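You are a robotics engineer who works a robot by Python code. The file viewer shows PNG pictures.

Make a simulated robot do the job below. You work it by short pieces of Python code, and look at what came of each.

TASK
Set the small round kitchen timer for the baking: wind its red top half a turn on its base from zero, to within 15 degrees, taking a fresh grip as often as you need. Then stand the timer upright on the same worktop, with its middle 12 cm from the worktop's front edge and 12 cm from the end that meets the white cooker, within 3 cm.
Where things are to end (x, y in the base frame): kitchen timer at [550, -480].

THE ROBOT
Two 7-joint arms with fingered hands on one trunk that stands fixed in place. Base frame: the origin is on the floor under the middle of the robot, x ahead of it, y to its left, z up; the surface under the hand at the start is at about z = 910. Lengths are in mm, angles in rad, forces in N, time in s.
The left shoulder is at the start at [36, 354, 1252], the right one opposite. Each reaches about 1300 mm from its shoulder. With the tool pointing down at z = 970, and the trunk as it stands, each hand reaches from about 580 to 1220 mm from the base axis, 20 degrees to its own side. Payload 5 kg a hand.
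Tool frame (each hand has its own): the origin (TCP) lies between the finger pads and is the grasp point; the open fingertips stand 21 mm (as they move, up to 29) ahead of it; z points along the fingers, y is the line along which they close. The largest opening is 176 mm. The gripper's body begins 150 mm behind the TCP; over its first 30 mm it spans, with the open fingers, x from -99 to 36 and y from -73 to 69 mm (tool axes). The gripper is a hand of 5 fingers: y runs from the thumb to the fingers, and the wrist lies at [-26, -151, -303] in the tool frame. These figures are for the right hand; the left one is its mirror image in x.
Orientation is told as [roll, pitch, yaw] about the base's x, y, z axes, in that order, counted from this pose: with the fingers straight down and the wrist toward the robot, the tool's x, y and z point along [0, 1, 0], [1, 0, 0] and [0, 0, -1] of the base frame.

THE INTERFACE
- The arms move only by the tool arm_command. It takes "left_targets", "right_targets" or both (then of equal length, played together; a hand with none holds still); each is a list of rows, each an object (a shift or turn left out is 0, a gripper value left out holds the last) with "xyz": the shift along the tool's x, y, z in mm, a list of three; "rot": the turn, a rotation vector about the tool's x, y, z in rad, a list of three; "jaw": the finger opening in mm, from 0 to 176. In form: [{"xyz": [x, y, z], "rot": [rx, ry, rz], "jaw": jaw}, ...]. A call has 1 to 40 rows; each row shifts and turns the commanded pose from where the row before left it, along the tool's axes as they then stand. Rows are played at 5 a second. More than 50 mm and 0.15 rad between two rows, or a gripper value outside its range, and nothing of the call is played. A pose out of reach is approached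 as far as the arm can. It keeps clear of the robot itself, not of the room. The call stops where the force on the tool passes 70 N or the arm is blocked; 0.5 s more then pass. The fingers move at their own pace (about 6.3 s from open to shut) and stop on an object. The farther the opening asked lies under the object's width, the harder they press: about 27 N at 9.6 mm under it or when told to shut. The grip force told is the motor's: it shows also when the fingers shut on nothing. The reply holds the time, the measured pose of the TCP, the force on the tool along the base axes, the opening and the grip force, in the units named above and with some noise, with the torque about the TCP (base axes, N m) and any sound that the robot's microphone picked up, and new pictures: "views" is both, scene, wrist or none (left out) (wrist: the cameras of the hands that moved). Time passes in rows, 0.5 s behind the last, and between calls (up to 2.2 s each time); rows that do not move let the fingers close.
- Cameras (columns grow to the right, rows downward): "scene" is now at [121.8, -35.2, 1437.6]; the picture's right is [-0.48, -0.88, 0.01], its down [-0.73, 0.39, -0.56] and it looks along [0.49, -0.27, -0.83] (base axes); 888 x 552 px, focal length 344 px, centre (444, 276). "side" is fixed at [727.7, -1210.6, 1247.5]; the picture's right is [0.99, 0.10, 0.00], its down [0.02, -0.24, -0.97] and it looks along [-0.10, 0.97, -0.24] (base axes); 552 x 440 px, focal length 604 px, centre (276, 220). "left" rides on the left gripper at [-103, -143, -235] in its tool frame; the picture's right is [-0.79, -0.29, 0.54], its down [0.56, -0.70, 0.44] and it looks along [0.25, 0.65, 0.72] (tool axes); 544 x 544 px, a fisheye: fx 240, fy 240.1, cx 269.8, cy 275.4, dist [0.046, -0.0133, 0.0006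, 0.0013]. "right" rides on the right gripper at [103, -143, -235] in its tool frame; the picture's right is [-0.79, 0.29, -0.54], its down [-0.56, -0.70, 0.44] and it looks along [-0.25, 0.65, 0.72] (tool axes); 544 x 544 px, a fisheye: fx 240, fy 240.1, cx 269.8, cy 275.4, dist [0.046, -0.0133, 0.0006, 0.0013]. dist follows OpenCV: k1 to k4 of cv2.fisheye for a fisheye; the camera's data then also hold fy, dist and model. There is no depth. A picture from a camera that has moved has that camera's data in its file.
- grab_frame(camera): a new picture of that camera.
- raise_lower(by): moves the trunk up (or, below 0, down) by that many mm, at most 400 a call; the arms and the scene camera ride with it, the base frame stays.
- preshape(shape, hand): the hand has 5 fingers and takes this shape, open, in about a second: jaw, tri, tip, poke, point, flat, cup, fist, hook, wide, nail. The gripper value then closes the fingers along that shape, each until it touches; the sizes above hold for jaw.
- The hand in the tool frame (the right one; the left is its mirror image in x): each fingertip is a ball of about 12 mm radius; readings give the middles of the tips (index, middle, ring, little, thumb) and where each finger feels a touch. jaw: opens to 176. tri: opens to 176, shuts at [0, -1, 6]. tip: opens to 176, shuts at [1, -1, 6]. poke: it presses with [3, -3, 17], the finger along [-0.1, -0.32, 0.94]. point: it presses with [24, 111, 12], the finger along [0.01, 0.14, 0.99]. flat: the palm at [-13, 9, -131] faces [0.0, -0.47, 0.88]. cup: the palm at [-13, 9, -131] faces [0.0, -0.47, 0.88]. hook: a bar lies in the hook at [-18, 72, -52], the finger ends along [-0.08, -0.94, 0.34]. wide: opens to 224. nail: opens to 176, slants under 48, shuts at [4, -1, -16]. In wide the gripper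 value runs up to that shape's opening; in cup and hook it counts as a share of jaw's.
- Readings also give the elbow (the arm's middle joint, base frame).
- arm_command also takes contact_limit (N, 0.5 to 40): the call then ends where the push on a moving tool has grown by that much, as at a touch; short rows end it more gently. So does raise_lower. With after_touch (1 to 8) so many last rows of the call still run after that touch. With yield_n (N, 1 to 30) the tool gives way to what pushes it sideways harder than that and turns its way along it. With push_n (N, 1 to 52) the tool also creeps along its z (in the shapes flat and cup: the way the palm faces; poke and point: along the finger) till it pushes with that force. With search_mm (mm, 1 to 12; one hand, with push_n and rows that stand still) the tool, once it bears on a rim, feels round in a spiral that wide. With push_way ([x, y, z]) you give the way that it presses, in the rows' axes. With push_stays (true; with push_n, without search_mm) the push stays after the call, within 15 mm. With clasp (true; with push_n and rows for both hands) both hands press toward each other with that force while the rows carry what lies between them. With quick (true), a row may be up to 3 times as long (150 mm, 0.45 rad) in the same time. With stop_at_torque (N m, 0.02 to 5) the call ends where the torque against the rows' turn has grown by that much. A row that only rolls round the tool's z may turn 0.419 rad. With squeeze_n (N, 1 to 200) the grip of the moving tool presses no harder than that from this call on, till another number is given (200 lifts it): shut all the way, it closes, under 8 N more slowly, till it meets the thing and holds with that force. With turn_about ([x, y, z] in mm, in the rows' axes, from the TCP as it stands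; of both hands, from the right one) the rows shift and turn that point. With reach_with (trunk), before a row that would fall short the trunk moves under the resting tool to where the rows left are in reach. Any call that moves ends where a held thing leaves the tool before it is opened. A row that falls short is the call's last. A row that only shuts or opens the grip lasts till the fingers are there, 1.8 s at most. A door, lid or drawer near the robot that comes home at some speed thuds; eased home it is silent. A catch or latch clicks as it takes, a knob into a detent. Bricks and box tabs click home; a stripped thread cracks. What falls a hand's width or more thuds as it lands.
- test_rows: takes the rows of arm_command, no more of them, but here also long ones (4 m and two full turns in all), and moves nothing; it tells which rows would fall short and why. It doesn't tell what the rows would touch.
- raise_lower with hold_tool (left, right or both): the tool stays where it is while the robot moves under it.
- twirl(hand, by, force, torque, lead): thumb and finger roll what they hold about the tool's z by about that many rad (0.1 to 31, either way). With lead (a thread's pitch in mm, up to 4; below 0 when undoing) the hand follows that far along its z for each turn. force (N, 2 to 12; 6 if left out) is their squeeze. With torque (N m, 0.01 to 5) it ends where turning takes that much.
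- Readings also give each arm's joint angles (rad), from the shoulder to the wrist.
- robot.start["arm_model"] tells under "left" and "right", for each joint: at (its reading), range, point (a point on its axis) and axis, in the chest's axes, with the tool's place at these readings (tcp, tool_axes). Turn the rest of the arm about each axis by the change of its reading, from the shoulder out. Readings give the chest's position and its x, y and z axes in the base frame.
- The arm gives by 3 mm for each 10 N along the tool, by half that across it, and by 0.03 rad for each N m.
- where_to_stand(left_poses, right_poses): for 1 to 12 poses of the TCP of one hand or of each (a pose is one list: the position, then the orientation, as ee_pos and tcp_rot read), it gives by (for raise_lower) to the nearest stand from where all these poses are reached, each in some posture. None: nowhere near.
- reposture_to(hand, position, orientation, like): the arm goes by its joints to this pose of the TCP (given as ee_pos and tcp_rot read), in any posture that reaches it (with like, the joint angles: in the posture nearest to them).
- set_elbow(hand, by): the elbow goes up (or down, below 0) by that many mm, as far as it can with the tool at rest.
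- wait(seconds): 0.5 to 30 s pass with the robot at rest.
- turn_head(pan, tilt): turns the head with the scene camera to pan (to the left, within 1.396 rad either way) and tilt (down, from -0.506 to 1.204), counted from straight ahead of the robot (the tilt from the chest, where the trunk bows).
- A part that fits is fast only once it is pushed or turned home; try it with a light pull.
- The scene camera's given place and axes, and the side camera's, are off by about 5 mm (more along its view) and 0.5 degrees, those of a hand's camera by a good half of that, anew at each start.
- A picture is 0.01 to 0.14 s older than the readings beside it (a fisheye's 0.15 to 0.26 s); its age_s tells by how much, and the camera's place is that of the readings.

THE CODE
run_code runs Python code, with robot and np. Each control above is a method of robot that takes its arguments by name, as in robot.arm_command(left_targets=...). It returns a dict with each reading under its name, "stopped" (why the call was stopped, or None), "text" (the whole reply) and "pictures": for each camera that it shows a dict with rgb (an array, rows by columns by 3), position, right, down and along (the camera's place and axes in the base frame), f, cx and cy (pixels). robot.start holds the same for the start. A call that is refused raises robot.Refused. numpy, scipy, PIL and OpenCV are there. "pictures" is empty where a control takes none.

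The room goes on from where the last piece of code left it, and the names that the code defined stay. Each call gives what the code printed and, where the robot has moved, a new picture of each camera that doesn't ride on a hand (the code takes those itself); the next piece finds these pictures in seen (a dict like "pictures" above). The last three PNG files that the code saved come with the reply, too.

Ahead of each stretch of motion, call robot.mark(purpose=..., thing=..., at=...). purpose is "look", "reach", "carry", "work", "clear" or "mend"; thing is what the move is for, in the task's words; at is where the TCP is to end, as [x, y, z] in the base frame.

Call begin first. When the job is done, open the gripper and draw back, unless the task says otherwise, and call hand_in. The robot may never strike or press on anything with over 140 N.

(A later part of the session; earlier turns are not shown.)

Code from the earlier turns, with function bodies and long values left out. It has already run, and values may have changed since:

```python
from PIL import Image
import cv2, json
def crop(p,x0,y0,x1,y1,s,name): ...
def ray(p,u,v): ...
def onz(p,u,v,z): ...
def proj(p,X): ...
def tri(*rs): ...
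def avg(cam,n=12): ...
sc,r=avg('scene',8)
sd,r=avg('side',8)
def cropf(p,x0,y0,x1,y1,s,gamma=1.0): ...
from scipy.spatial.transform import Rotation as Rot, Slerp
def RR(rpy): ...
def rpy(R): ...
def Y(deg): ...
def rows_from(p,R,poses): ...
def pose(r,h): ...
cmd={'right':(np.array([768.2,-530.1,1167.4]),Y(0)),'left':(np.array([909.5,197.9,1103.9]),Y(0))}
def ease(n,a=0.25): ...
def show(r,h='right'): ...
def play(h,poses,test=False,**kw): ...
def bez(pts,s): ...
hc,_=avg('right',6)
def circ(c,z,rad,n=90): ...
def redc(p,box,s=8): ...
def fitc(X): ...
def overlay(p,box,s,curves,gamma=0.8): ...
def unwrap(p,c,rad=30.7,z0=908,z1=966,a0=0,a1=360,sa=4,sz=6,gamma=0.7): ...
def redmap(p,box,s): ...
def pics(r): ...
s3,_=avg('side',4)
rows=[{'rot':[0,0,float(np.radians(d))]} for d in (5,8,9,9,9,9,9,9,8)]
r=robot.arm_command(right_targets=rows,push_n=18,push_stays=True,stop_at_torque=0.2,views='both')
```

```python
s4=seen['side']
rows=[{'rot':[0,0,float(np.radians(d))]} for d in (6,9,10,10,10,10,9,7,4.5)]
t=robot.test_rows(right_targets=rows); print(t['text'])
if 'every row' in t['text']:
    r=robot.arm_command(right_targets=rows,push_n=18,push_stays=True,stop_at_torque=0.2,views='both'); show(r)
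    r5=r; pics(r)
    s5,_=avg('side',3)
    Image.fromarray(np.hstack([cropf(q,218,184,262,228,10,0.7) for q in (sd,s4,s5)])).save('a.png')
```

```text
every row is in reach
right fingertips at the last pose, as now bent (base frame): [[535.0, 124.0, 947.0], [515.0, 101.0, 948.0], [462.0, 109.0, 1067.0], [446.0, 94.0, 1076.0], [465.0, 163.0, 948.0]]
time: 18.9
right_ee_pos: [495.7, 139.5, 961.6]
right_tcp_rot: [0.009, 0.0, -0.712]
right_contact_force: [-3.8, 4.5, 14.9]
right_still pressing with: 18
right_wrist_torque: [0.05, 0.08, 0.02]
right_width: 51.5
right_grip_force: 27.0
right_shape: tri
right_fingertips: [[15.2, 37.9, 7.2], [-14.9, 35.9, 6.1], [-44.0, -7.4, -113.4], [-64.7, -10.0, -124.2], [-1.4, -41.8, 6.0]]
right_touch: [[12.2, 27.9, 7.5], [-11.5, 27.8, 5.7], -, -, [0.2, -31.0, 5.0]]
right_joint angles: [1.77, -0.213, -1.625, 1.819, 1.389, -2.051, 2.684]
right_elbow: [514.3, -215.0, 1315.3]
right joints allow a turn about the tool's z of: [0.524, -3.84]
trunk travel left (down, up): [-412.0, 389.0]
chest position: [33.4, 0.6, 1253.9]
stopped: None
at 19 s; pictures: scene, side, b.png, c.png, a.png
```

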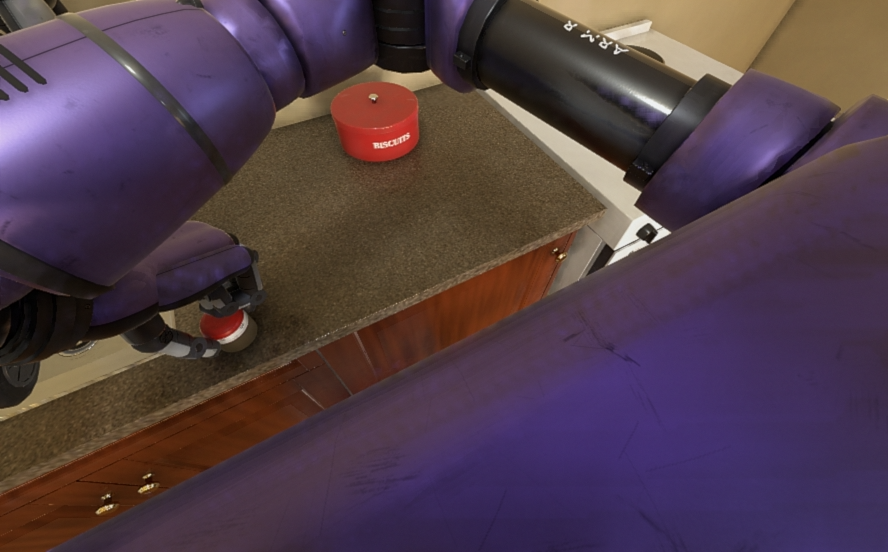

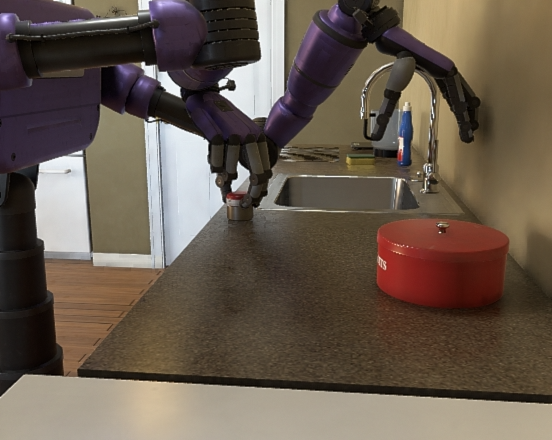

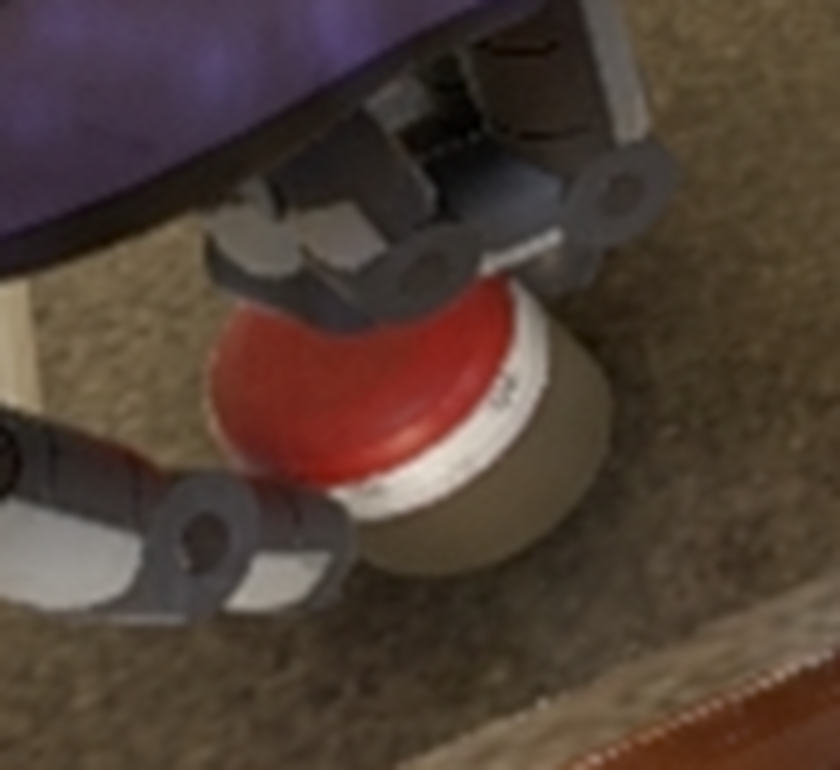

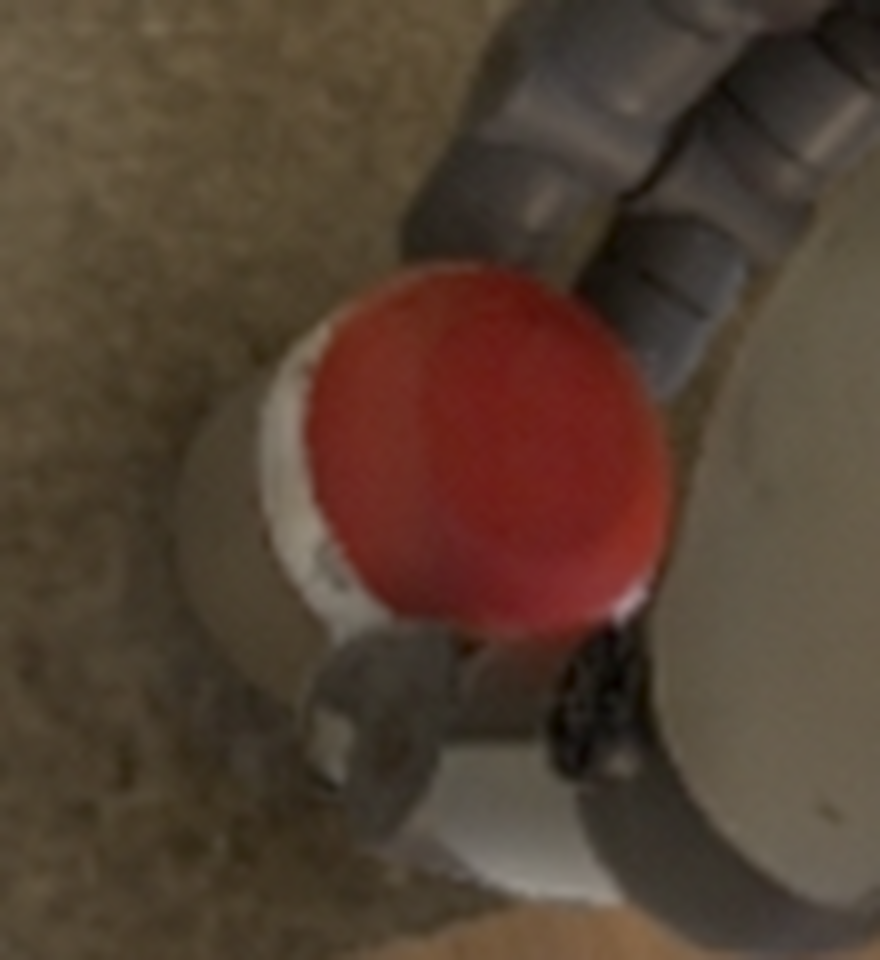

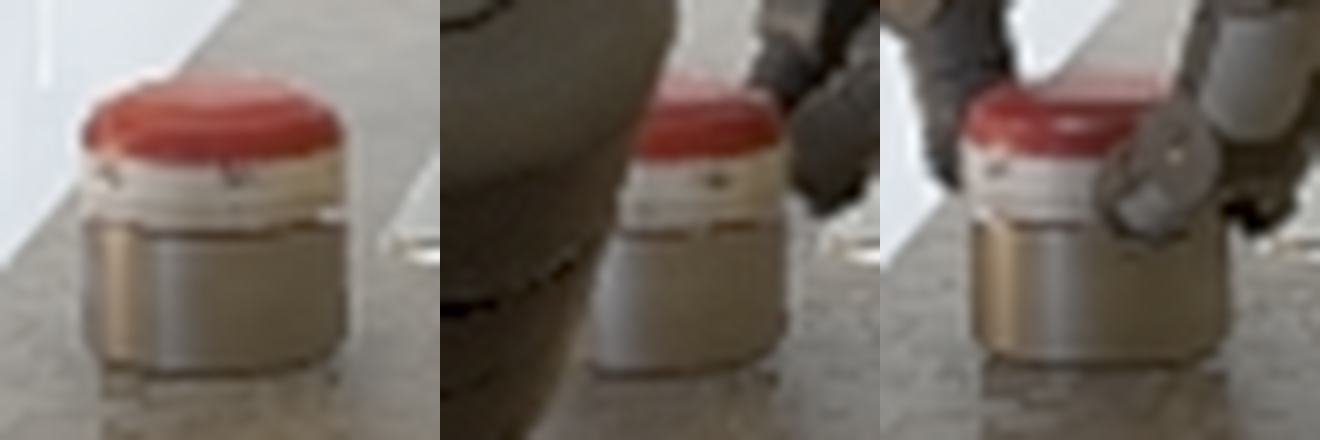

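```python
h5,_=avg('right',8); c5,_=avg('scene',8)
def enh(p,box,s,lo,hi):
    a=np.asarray(p['rgb'],np.float32)[box[1]:box[3],box[0]:box[2]]
    a=cv2.resize(a,None,fx=s,fy=s,interpolation=cv2.INTER_CUBIC)
    return (np.clip((a-lo)/(hi-lo),0,1)*255).astype(np.uint8)
Image.fromarray(np.vstack([np.hstack([enh(q,(200,300,266,356),10,20,110) for q in (sc,c5)]),np.hstack([enh(q,(200,300,266,356),10,130,250) for q in (sc,c5)])])).save('a.png')
Image.fromarray(np.hstack([enh(hc,(200,298,272,370),9,0,100),enh(h5,(220,290,292,362),9,0,100)])).save('b.png')
Image.fromarray(np.hstack([enh(q,(218,184,262,228),14,20,160) for q in (sd,s5)])).save('c.png')
```

```text
at 19 s; pictures: a.png, b.png, c.png
```

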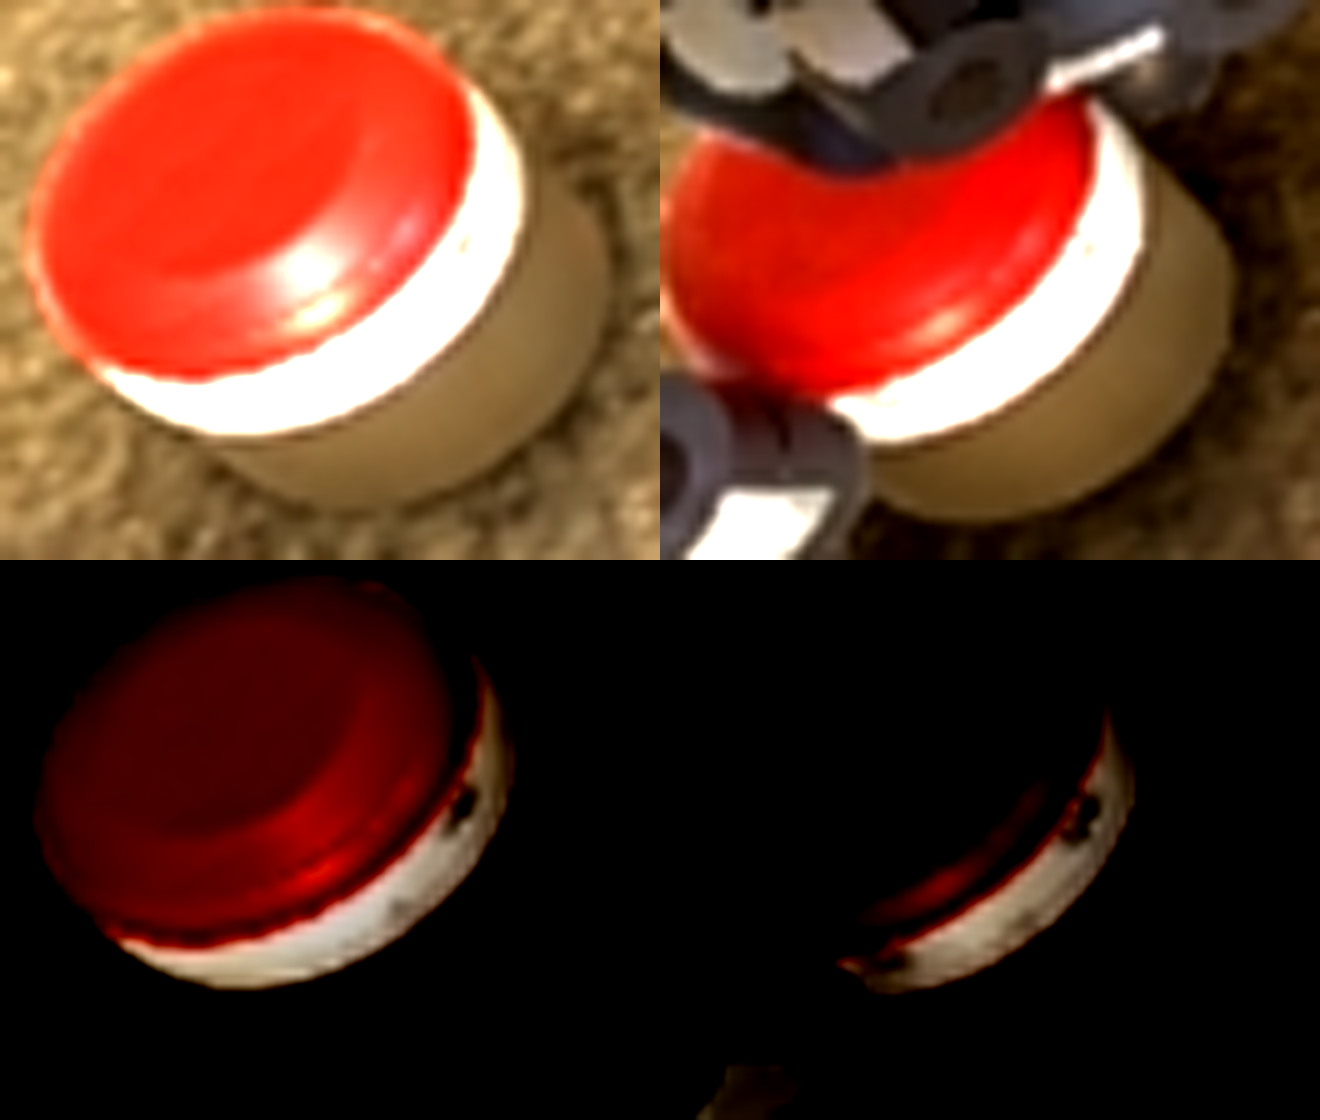

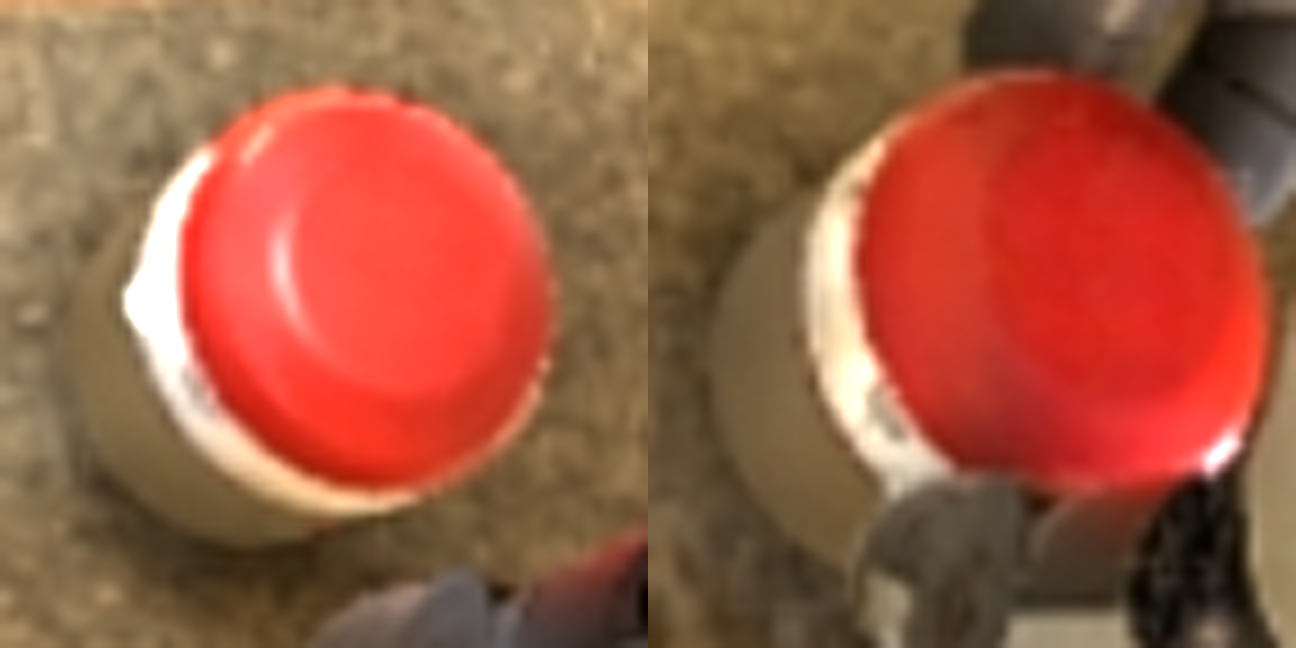

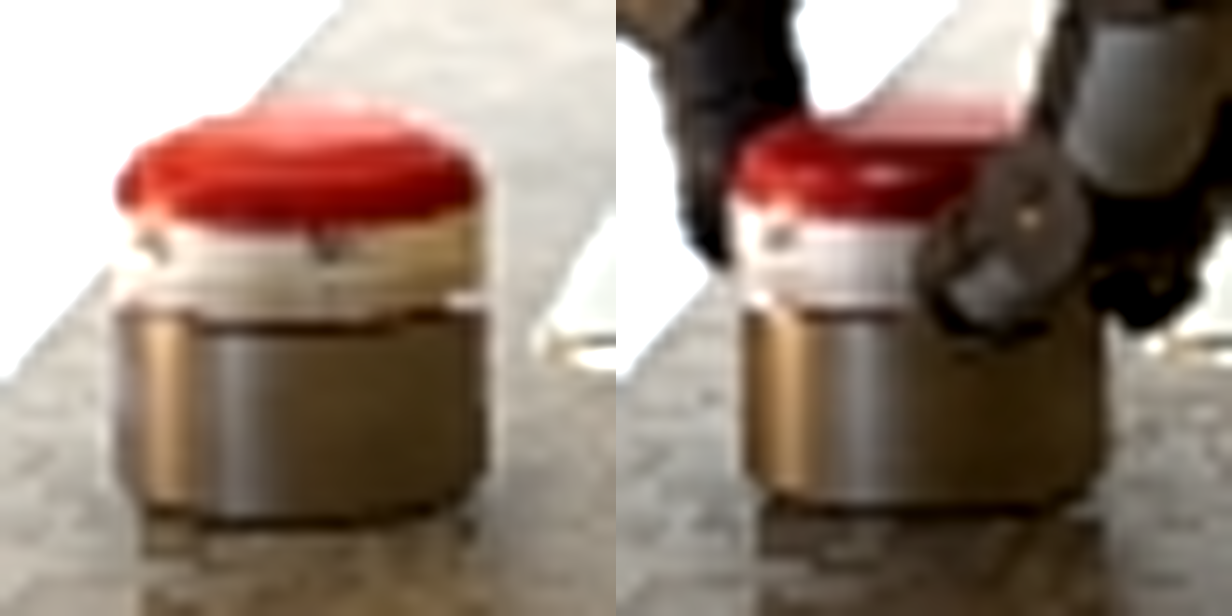

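```python
o,d=ray(hc,200+465/13-.5,298+768/13-.5)
for z in (943,940,937,934,930,926):
    X=o+d*(z-o[2])/d[2]; v=X[:2]-[490,139.2]; print(z,round(np.hypot(*v),1),round(np.degrees(np.arctan2(v[1],v[0])),1))
print(robot.test_rows(right_targets=[{}])['text'])
p,R=pose(r5,'right'); print(np.array(r5['right_fingertips'])@R.T+p)
cmd['right']=(p-[0,0,7],R)
def carry(yend,n=26):
    p0=cmd['right'][0]; E=np.array([550,-480,990.])
    ctrl=[p0,p0+[0,0,90],p0+[5,-40,90],E+[-5,40,55],E+[0,0,50],E]
    u=np.linspace(0,1,400); C=np.array([bez(ctrl,s) for s in u]); L=np.r_[0,np.cumsum(np.linalg.norm(np.diff(C,axis=0),axis=1))]; L/=L[-1]
    out=[]
    for s in ease(n,0.35):
        q=bez(ctrl,np.interp(s,L,u)); f=(q[1]-p0[1])/(E[1]-p0[1])
        out.append((q,Y(-40.8+(yend+40.8)*f)))
    return out
for y in (-60,-75,-90,-105): print(y,play('right',carry(y),test=True)['text'])
print(np.array([q[0] for q in carry(-75)]).round())
```

```text
943 35.4 -16.6
940 34.8 -14.3
937 34.2 -11.9
934 33.7 -9.4
930 33.2 -6.1
926 32.7 -2.6
every row is in reach
right fingertips at the last pose, as now bent (base frame): [[535.0, 124.0, 948.0], [514.0, 102.0, 949.0], [462.0, 109.0, 1069.0], [446.0, 94.0, 1078.0], [464.0, 163.0, 950.0]]
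[[ 534.3652906   126.29391799  954.53708975]
 [ 513.17969498  104.80663805  955.36614886]
 [ 460.68478119  110.25299697 1074.59941268]
 [ 445.1291486    96.20768108 1085.21267779]
 [ 463.17565881  165.79104021  955.58764317]]
-60 every row is in reach
right fingertips at the last pose, as now bent (base frame): [[586.0, -506.0, 987.0], [559.0, -521.0, 989.0], [512.0, -496.0, 1108.0], [493.0, -505.0, 1118.0], [532.0, -446.0, 989.0]]
-75 every row is in reach
right fingertips at the last pose, as now bent (base frame): [[578.0, -514.0, 987.0], [549.0, -521.0, 989.0], [510.0, -485.0, 1108.0], [489.0, -489.0, 1117.0], [542.0, -442.0, 989.0]]
-90 every row is in reach
right fingertips at the last pose, as now bent (base frame): [[569.0, -519.0, 987.0], [539.0, -518.0, 989.0], [510.0, -474.0, 1108.0], [489.0, -472.0, 1117.0], [553.0, -440.0, 989.0]]
-105 every row is in reach
right fingertips at the last pose, as now bent (base frame): [[559.0, -522.0, 988.0], [530.0, -513.0, 989.0], [514.0, -462.0, 1108.0], [494.0, -455.0, 1117.0], [564.0, -441.0, 989.0]]
[[ 4.960e+02  1.390e+02  9.570e+02]
 [ 4.960e+02  1.390e+02  9.630e+02]
 [ 4.960e+02  1.380e+02  9.740e+02]
 [ 4.960e+02  1.330e+02  9.890e+02]
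 [ 4.980e+02  1.200e+02  1.004e+03]
 [ 5.000e+02  9.800e+01  1.015e+03]
 [ 5.020e+02  7.100e+01  1.023e+03]
 [ 5.050e+02  3.800e+01  1.028e+03]
 [ 5.080e+02  1.000e+00  1.033e+03]
 [ 5.120e+02 -3.900e+01  1.036e+03]
 [ 5.150e+02 -7.900e+01  1.038e+03]
 [ 5.180e+02 -1.190e+02  1.039e+03]
 [ 5.220e+02 -1.600e+02  1.039e+03]
 [ 5.250e+02 -2.000e+02  1.040e+03]
 [ 5.290e+02 -2.400e+02  1.039e+03]
 [ 5.320e+02 -2.800e+02  1.038e+03]
 [ 5.360e+02 -3.200e+02  1.037e+03]
 [ 5.390e+02 -3.580e+02  1.035e+03]
 [ 5.420e+02 -3.910e+02  1.032e+03]
 [ 5.440e+02 -4.190e+02  1.028e+03]
 [ 5.470e+02 -4.430e+02  1.024e+03]
 [ 5.480e+02 -4.620e+02  1.017e+03]
 [ 5.490e+02 -4.740e+02  1.009e+03]
 [ 5.500e+02 -4.790e+02  9.990e+02]
 [ 5.500e+02 -4.800e+02  9.920e+02]
 [ 5.500e+02 -4.800e+02  9.900e+02]]
at 19 s; pictures: scene, side
```

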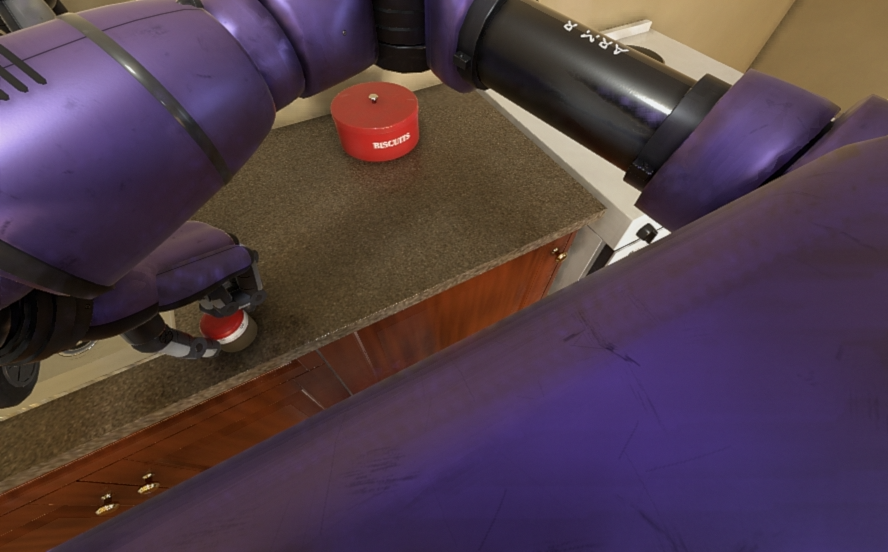

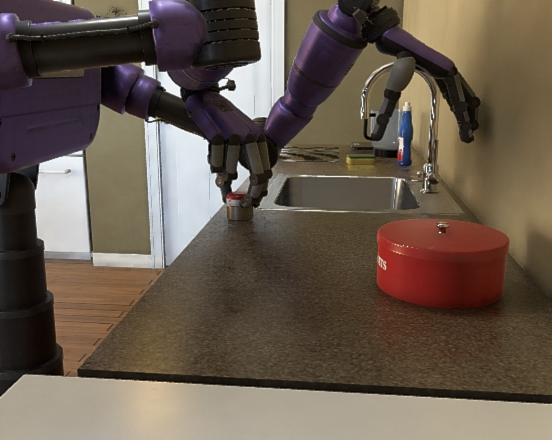

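```python
robot.mark(purpose='carry',thing='kitchen timer',at=[550,-480,962])
r=play('right',carry(-80),views='both'); show(r); r6=r
s6,_=avg('side',6)
u,v=proj(s6,pose(r,'right')[0]-[0,0,18])[0].astype(int)
Image.fromarray(cropf(s6,u-45,v-45,u+45,v+45,11,0.7)).save('a.png')
Image.fromarray(cropf(r['pictures']['right'],205,265,315,385,8,0.7)).save('c.png')
```

```text
time: 24.3
right_ee_pos: [555.3, -481.9, 993.5]
right_tcp_rot: [-0.004, -0.008, -1.387]
right_contact_force: [-0.5, 0.0, -1.4]
right_wrist_torque: [0.03, 0.0, -0.04]
right_width: 51.4
right_grip_force: 26.9
right_shape: tri
right_fingertips: [[15.2, 37.9, 7.2], [-16.2, 35.3, 5.8], [-44.0, -7.4, -113.4], [-64.7, -10.0, -124.2], [-2.3, -41.3, 5.8]]
right_touch: [[12.0, 28.8, 6.8], [-10.9, 28.3, 6.0], -, -, [-0.7, -31.3, 5.1]]
right_joint angles: [2.374, 0.906, -2.295, 2.323, 1.492, -1.777, 2.627]
right_elbow: [294.2, -733.5, 1456.3]
right joints allow a turn about the tool's z of: [0.524, -5.411]
trunk travel left (down, up): [-412.0, 389.0]
chest position: [35.4, -0.6, 1253.2]
stopped: None
at 24 s; pictures: scene, side, a.png, c.png
```

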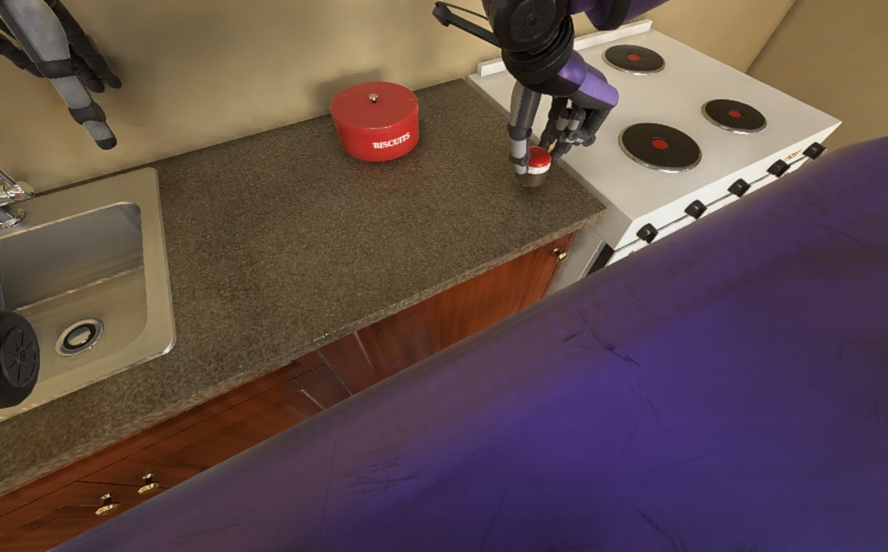

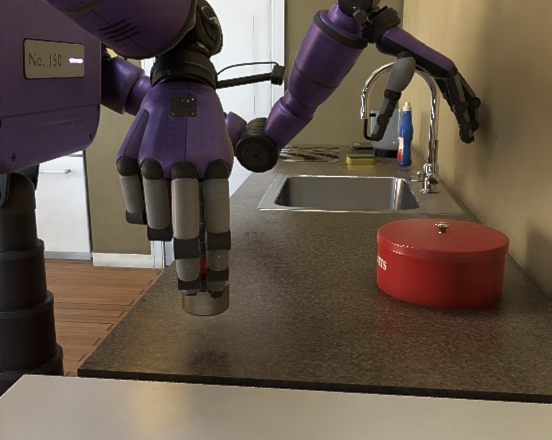

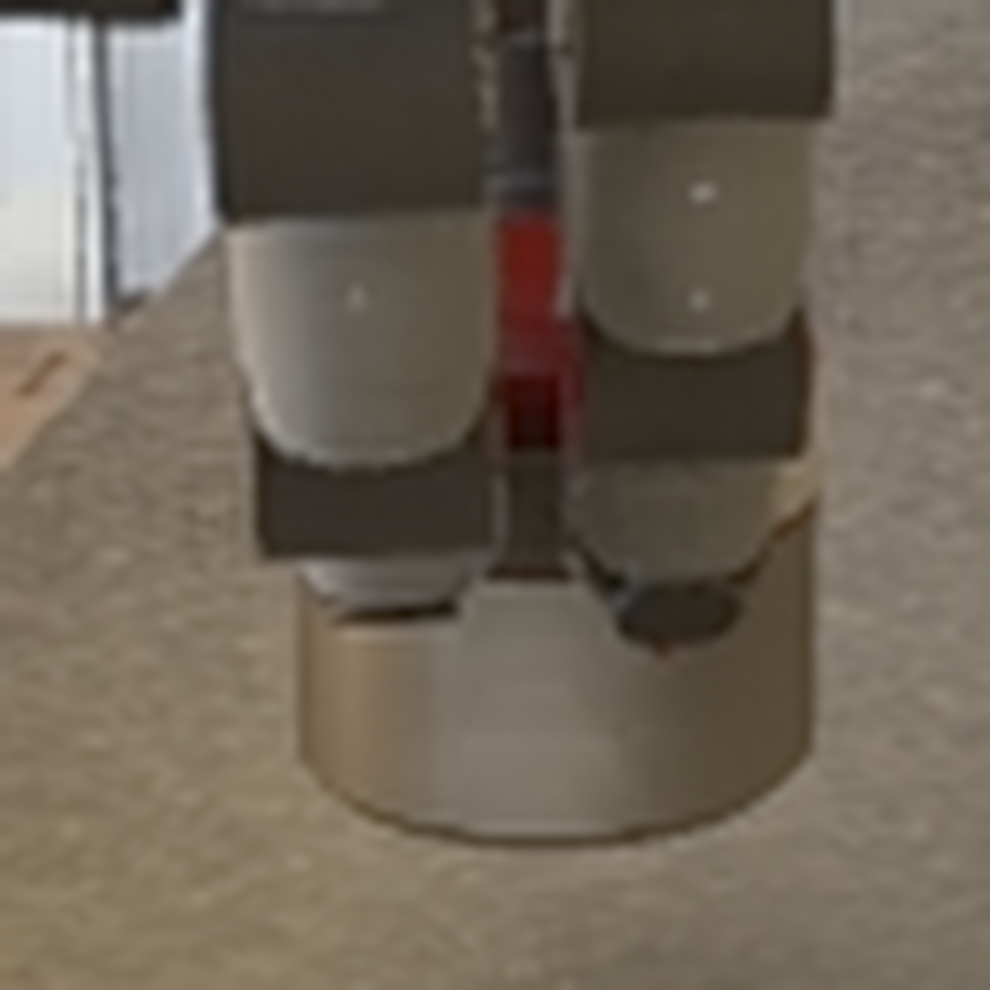

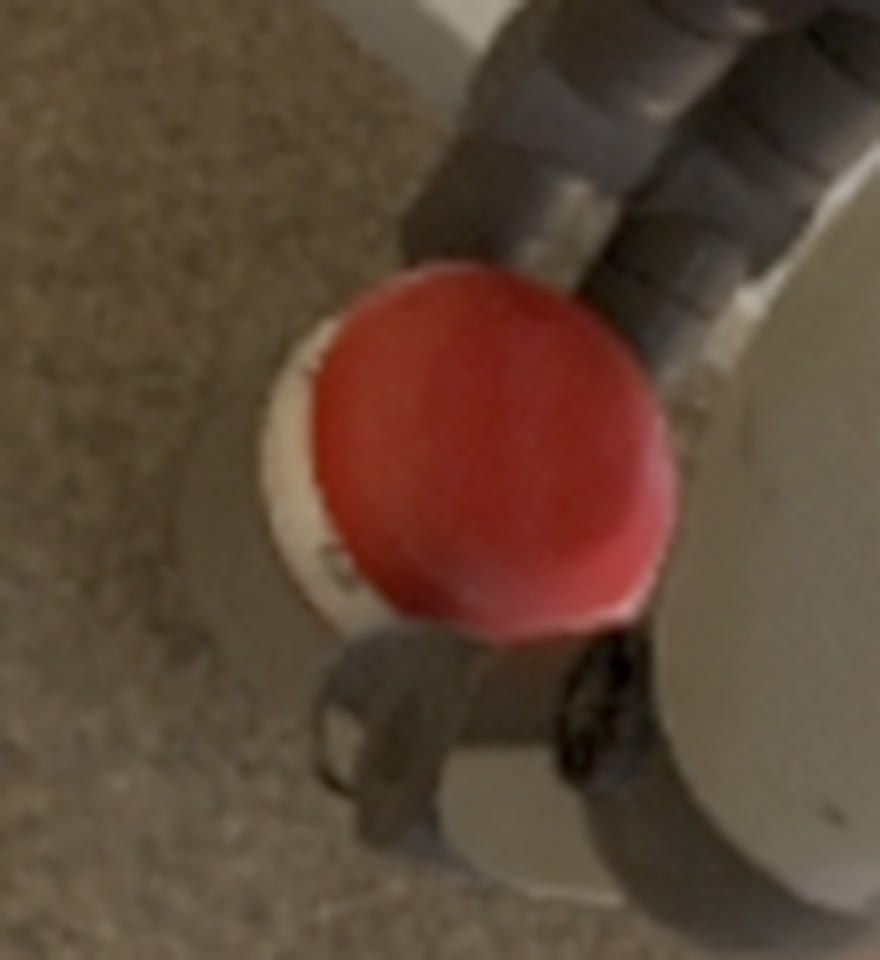

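```python
cmd['right']=pose(r6,'right'); p0,Ra=cmd['right']
Rb=Y(-79.5); sl=Slerp([0,1],Rot.from_matrix([Ra,Rb]))
poses=[]
for z,f in zip((989,984,979,974,969.5,966,964,962.5,961.3,960.3),(.25,.5,.75,.9,1,1,1,1,1,1)):
    poses.append((np.r_[p0[:2]+(np.array([550,-480])-p0[:2])*f,z],sl(f).as_matrix()))
r=play('right',poses,contact_limit=4,views='both'); show(r); r7=r
s7,_=avg('side',3)
u,v=proj(s7,pose(r,'right')[0]-[0,0,18])[0].astype(int)
Image.fromarray(cropf(s7,u-45,v-45,u+45,v+45,11,0.7)).save('a.png')
```

```text
time: 26.7
right_ee_pos: [549.1, -479.3, 961.8]
right_tcp_rot: [0.003, -0.001, -1.387]
right_contact_force: [-0.4, -0.6, -1.9]
right_wrist_torque: [0.0, 0.05, -0.02]
right_width: 51.5
right_grip_force: 27.2
right_shape: tri
right_fingertips: [[15.2, 37.9, 7.2], [-16.1, 37.5, 5.9], [-44.0, -7.4, -113.4], [-64.7, -10.0, -124.2], [-3.0, -40.3, 5.2]]
right_touch: [[11.8, 27.9, 7.6], [-11.5, 28.8, 6.3], -, -, [-2.3, -30.6, 5.1]]
right_joint angles: [2.325, 0.902, -2.321, 2.344, 1.442, -1.742, 2.677]
right_elbow: [309.2, -729.0, 1444.9]
right joints allow a turn about the tool's z of: [0.524, -5.411]
trunk travel left (down, up): [-412.0, 389.0]
chest position: [34.6, 1.0, 1254.5]
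stopped: None
at 27 s; pictures: scene, side, a.png
```

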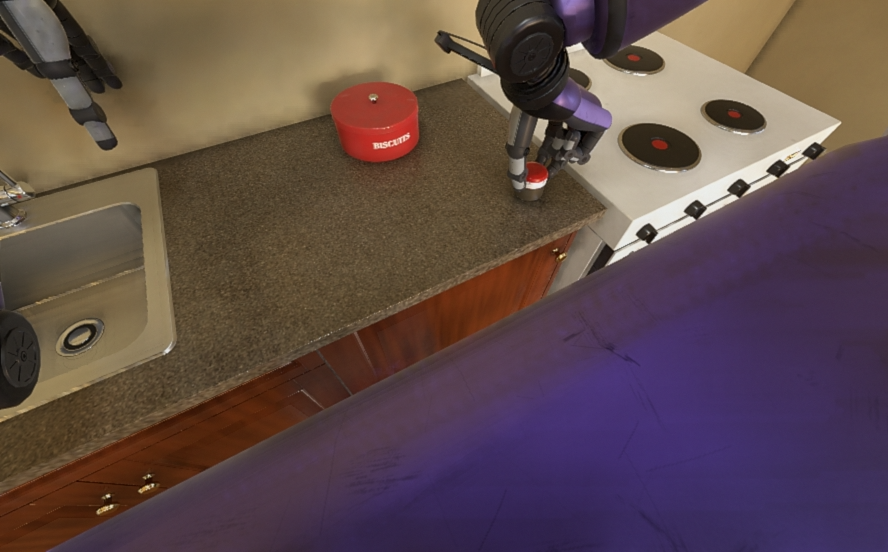

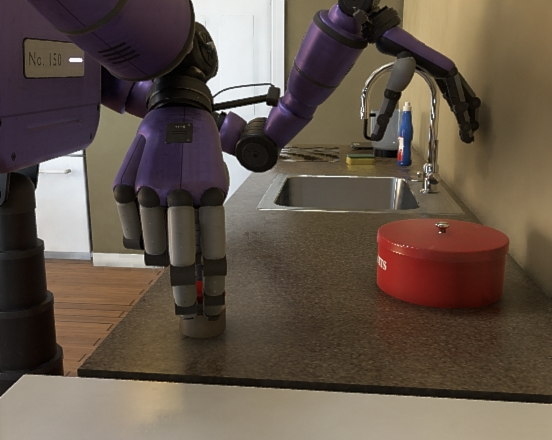

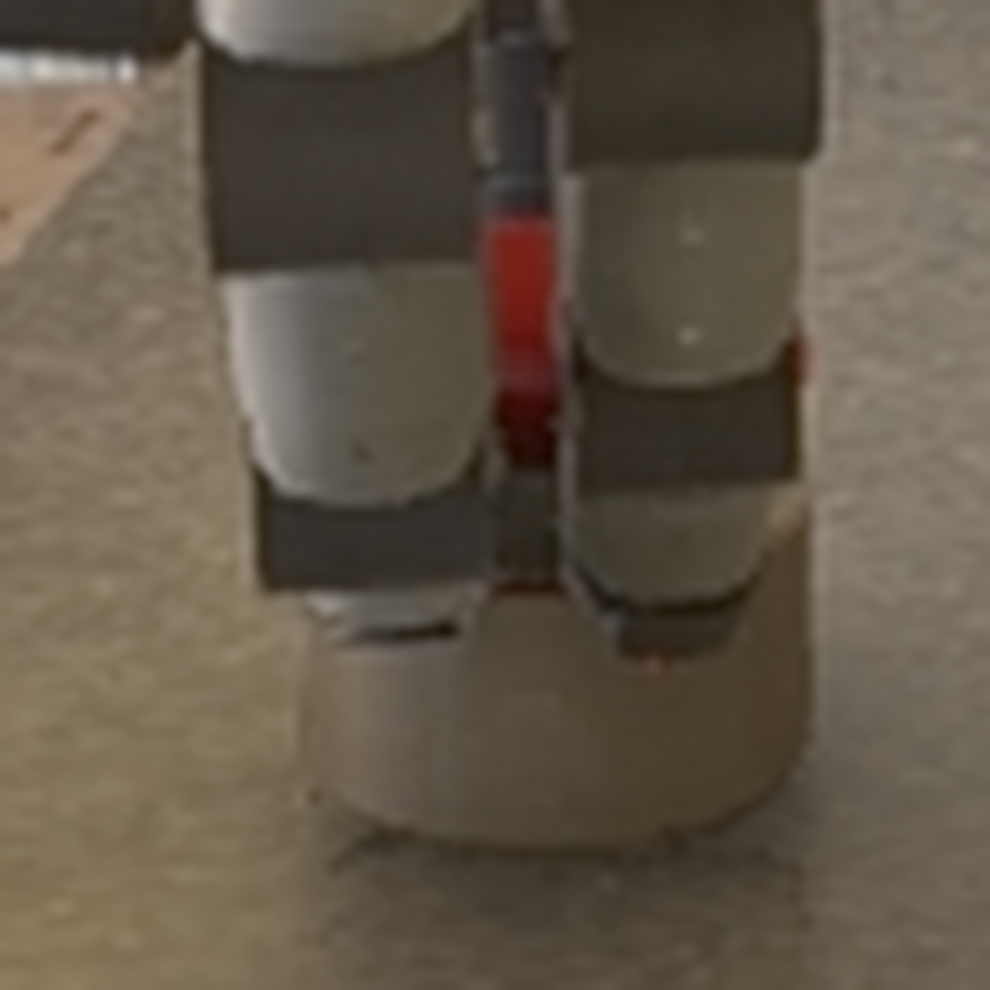

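```python
r=robot.arm_command(right_targets=[{'xyz':[0,0,0.9]}]*4,contact_limit=3); show(r); r8=r
if r['right_contact_force'][2]>1.0:
    robot.mark(purpose='clear',thing='kitchen timer',at=[550,-480,1100])
    rows=[{'jaw':78}]+[{'xyz':[0,0,-float(d)],'jaw':105} for d in np.diff(np.r_[0,ease(9,0.4)])*140]
    t=robot.test_rows(right_targets=rows); print(t['text'])
    r=robot.arm_command(right_targets=rows,views='both'); show(r); r9=r
    s9,_=avg('side',8); c9,_=avg('scene',6); h9,_=avg('right',4)
    Image.fromarray(cropf(s9,u-35,v-35,u+45,v+45,12,0.7)).save('a.png')
    Image.fromarray(cropf(c9,500,150,620,230,9,0.8)).save('b.png')
    Image.fromarray(cropf(h9,0,0,544,544,2,0.8)).save('c.png')
```

```text
time: 27.8
right_ee_pos: [549.6, -479.3, 961.3]
right_tcp_rot: [0.004, -0.001, -1.387]
right_contact_force: [-1.5, 1.1, 0.5]
right_wrist_torque: [0.03, -0.02, -0.03]
right_width: 51.4
right_grip_force: 27.1
right_shape: tri
right_fingertips: [[15.2, 37.9, 7.2], [-16.1, 37.5, 5.9], [-44.0, -7.4, -113.4], [-64.7, -10.0, -124.2], [-3.0, -40.3, 5.2]]
right_touch: [[12.5, 27.7, 7.5], [-10.7, 27.6, 5.6], -, -, [-2.0, -30.9, 5.8]]
right_joint angles: [2.323, 0.902, -2.321, 2.344, 1.44, -1.742, 2.677]
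right_elbow: [306.5, -729.5, 1443.9]
right joints allow a turn about the tool's z of: [0.524, -5.411]
trunk travel left (down, up): [-413.0, 388.0]
chest position: [34.5, 1.2, 1254.5]
stopped in row 3 (right hand): the force on the tool changed by as much as was asked; the commanded pose now lies on the row's line, as far along as the tool got
stopped: stopped in row 3 (right hand): the force on the tool changed by as much as was asked; the commanded pose now lies on the row's line, as far along as the tool got
at 28 s; pictures: scene, side
```

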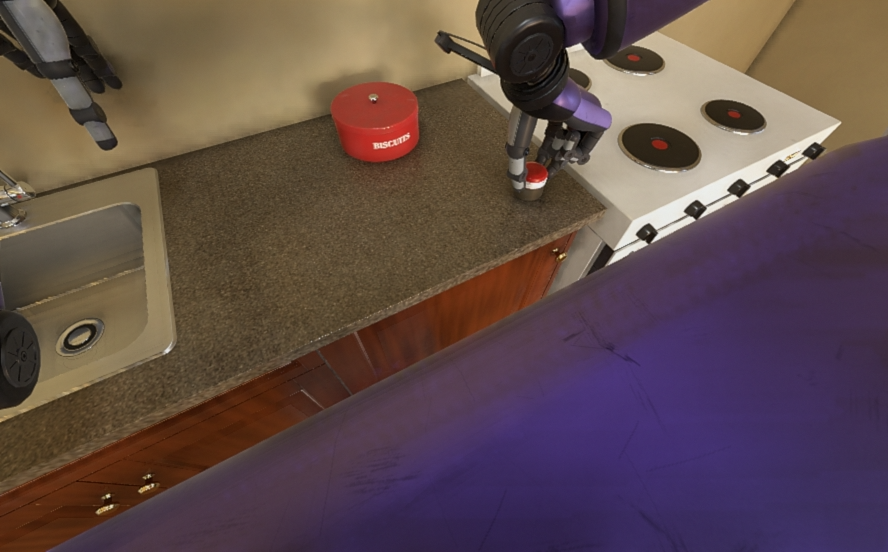

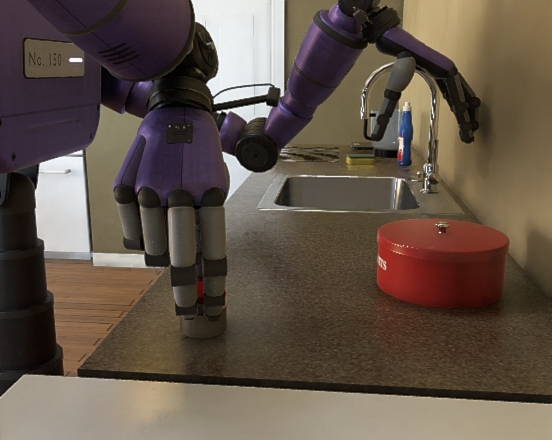

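```python
robot.mark(purpose='clear',thing='kitchen timer',at=[550,-480,1100])
rows=[{'jaw':78}]+[{'xyz':[0,0,-float(d)],'jaw':105} for d in np.diff(np.r_[0,ease(9,0.4)])*140]
t=robot.test_rows(right_targets=rows); print(t['text'])
if 'every row' in t['text']:
    r=robot.arm_command(right_targets=rows,views='both'); show(r); r9=r
    s9,_=avg('side',8); c9,_=avg('scene',6); h9,_=avg('right',4)
    Image.fromarray(cropf(s9,u-35,v-35,u+45,v+45,12,0.7)).save('a.png')
    Image.fromarray(cropf(c9,500,150,620,230,9,0.8)).save('b.png')
    Image.fromarray(cropf(h9,0,0,544,544,2,0.8)).save('c.png')
```

```text
every row is in reach
right fingertips at the last pose, as now bent (base frame): [[570.0, -514.0, 1094.0], [539.0, -520.0, 1095.0], [504.0, -481.0, 1215.0], [483.0, -482.0, 1224.0], [538.0, -441.0, 1096.0]]
time: 31.1
right_ee_pos: [549.5, -482.5, 1100.2]
right_tcp_rot: [0.004, -0.001, -1.387]
right_contact_force: [0.2, 0.0, -0.7]
right_wrist_torque: [-0.01, 0.02, -0.04]
right_width: 102.8
right_grip_force: 0.1
right_shape: tri
right_fingertips: [[15.2, 64.0, 6.2], [-15.0, 65.0, 6.9], [-43.0, -12.1, -96.6], [-63.1, -13.5, -108.8], [0.3, -66.1, 5.0]]
right_joint angles: [2.525, 0.932, -2.208, 2.288, 1.644, -1.887, 2.513]
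right_elbow: [255.3, -738.2, 1491.1]
right joints allow a turn about the tool's z of: [0.698, -5.236]
trunk travel left (down, up): [-413.0, 388.0]
chest position: [34.7, 1.1, 1254.5]
stopped: None
at 31 s; pictures: scene, side, a.png, b.png, c.png
```

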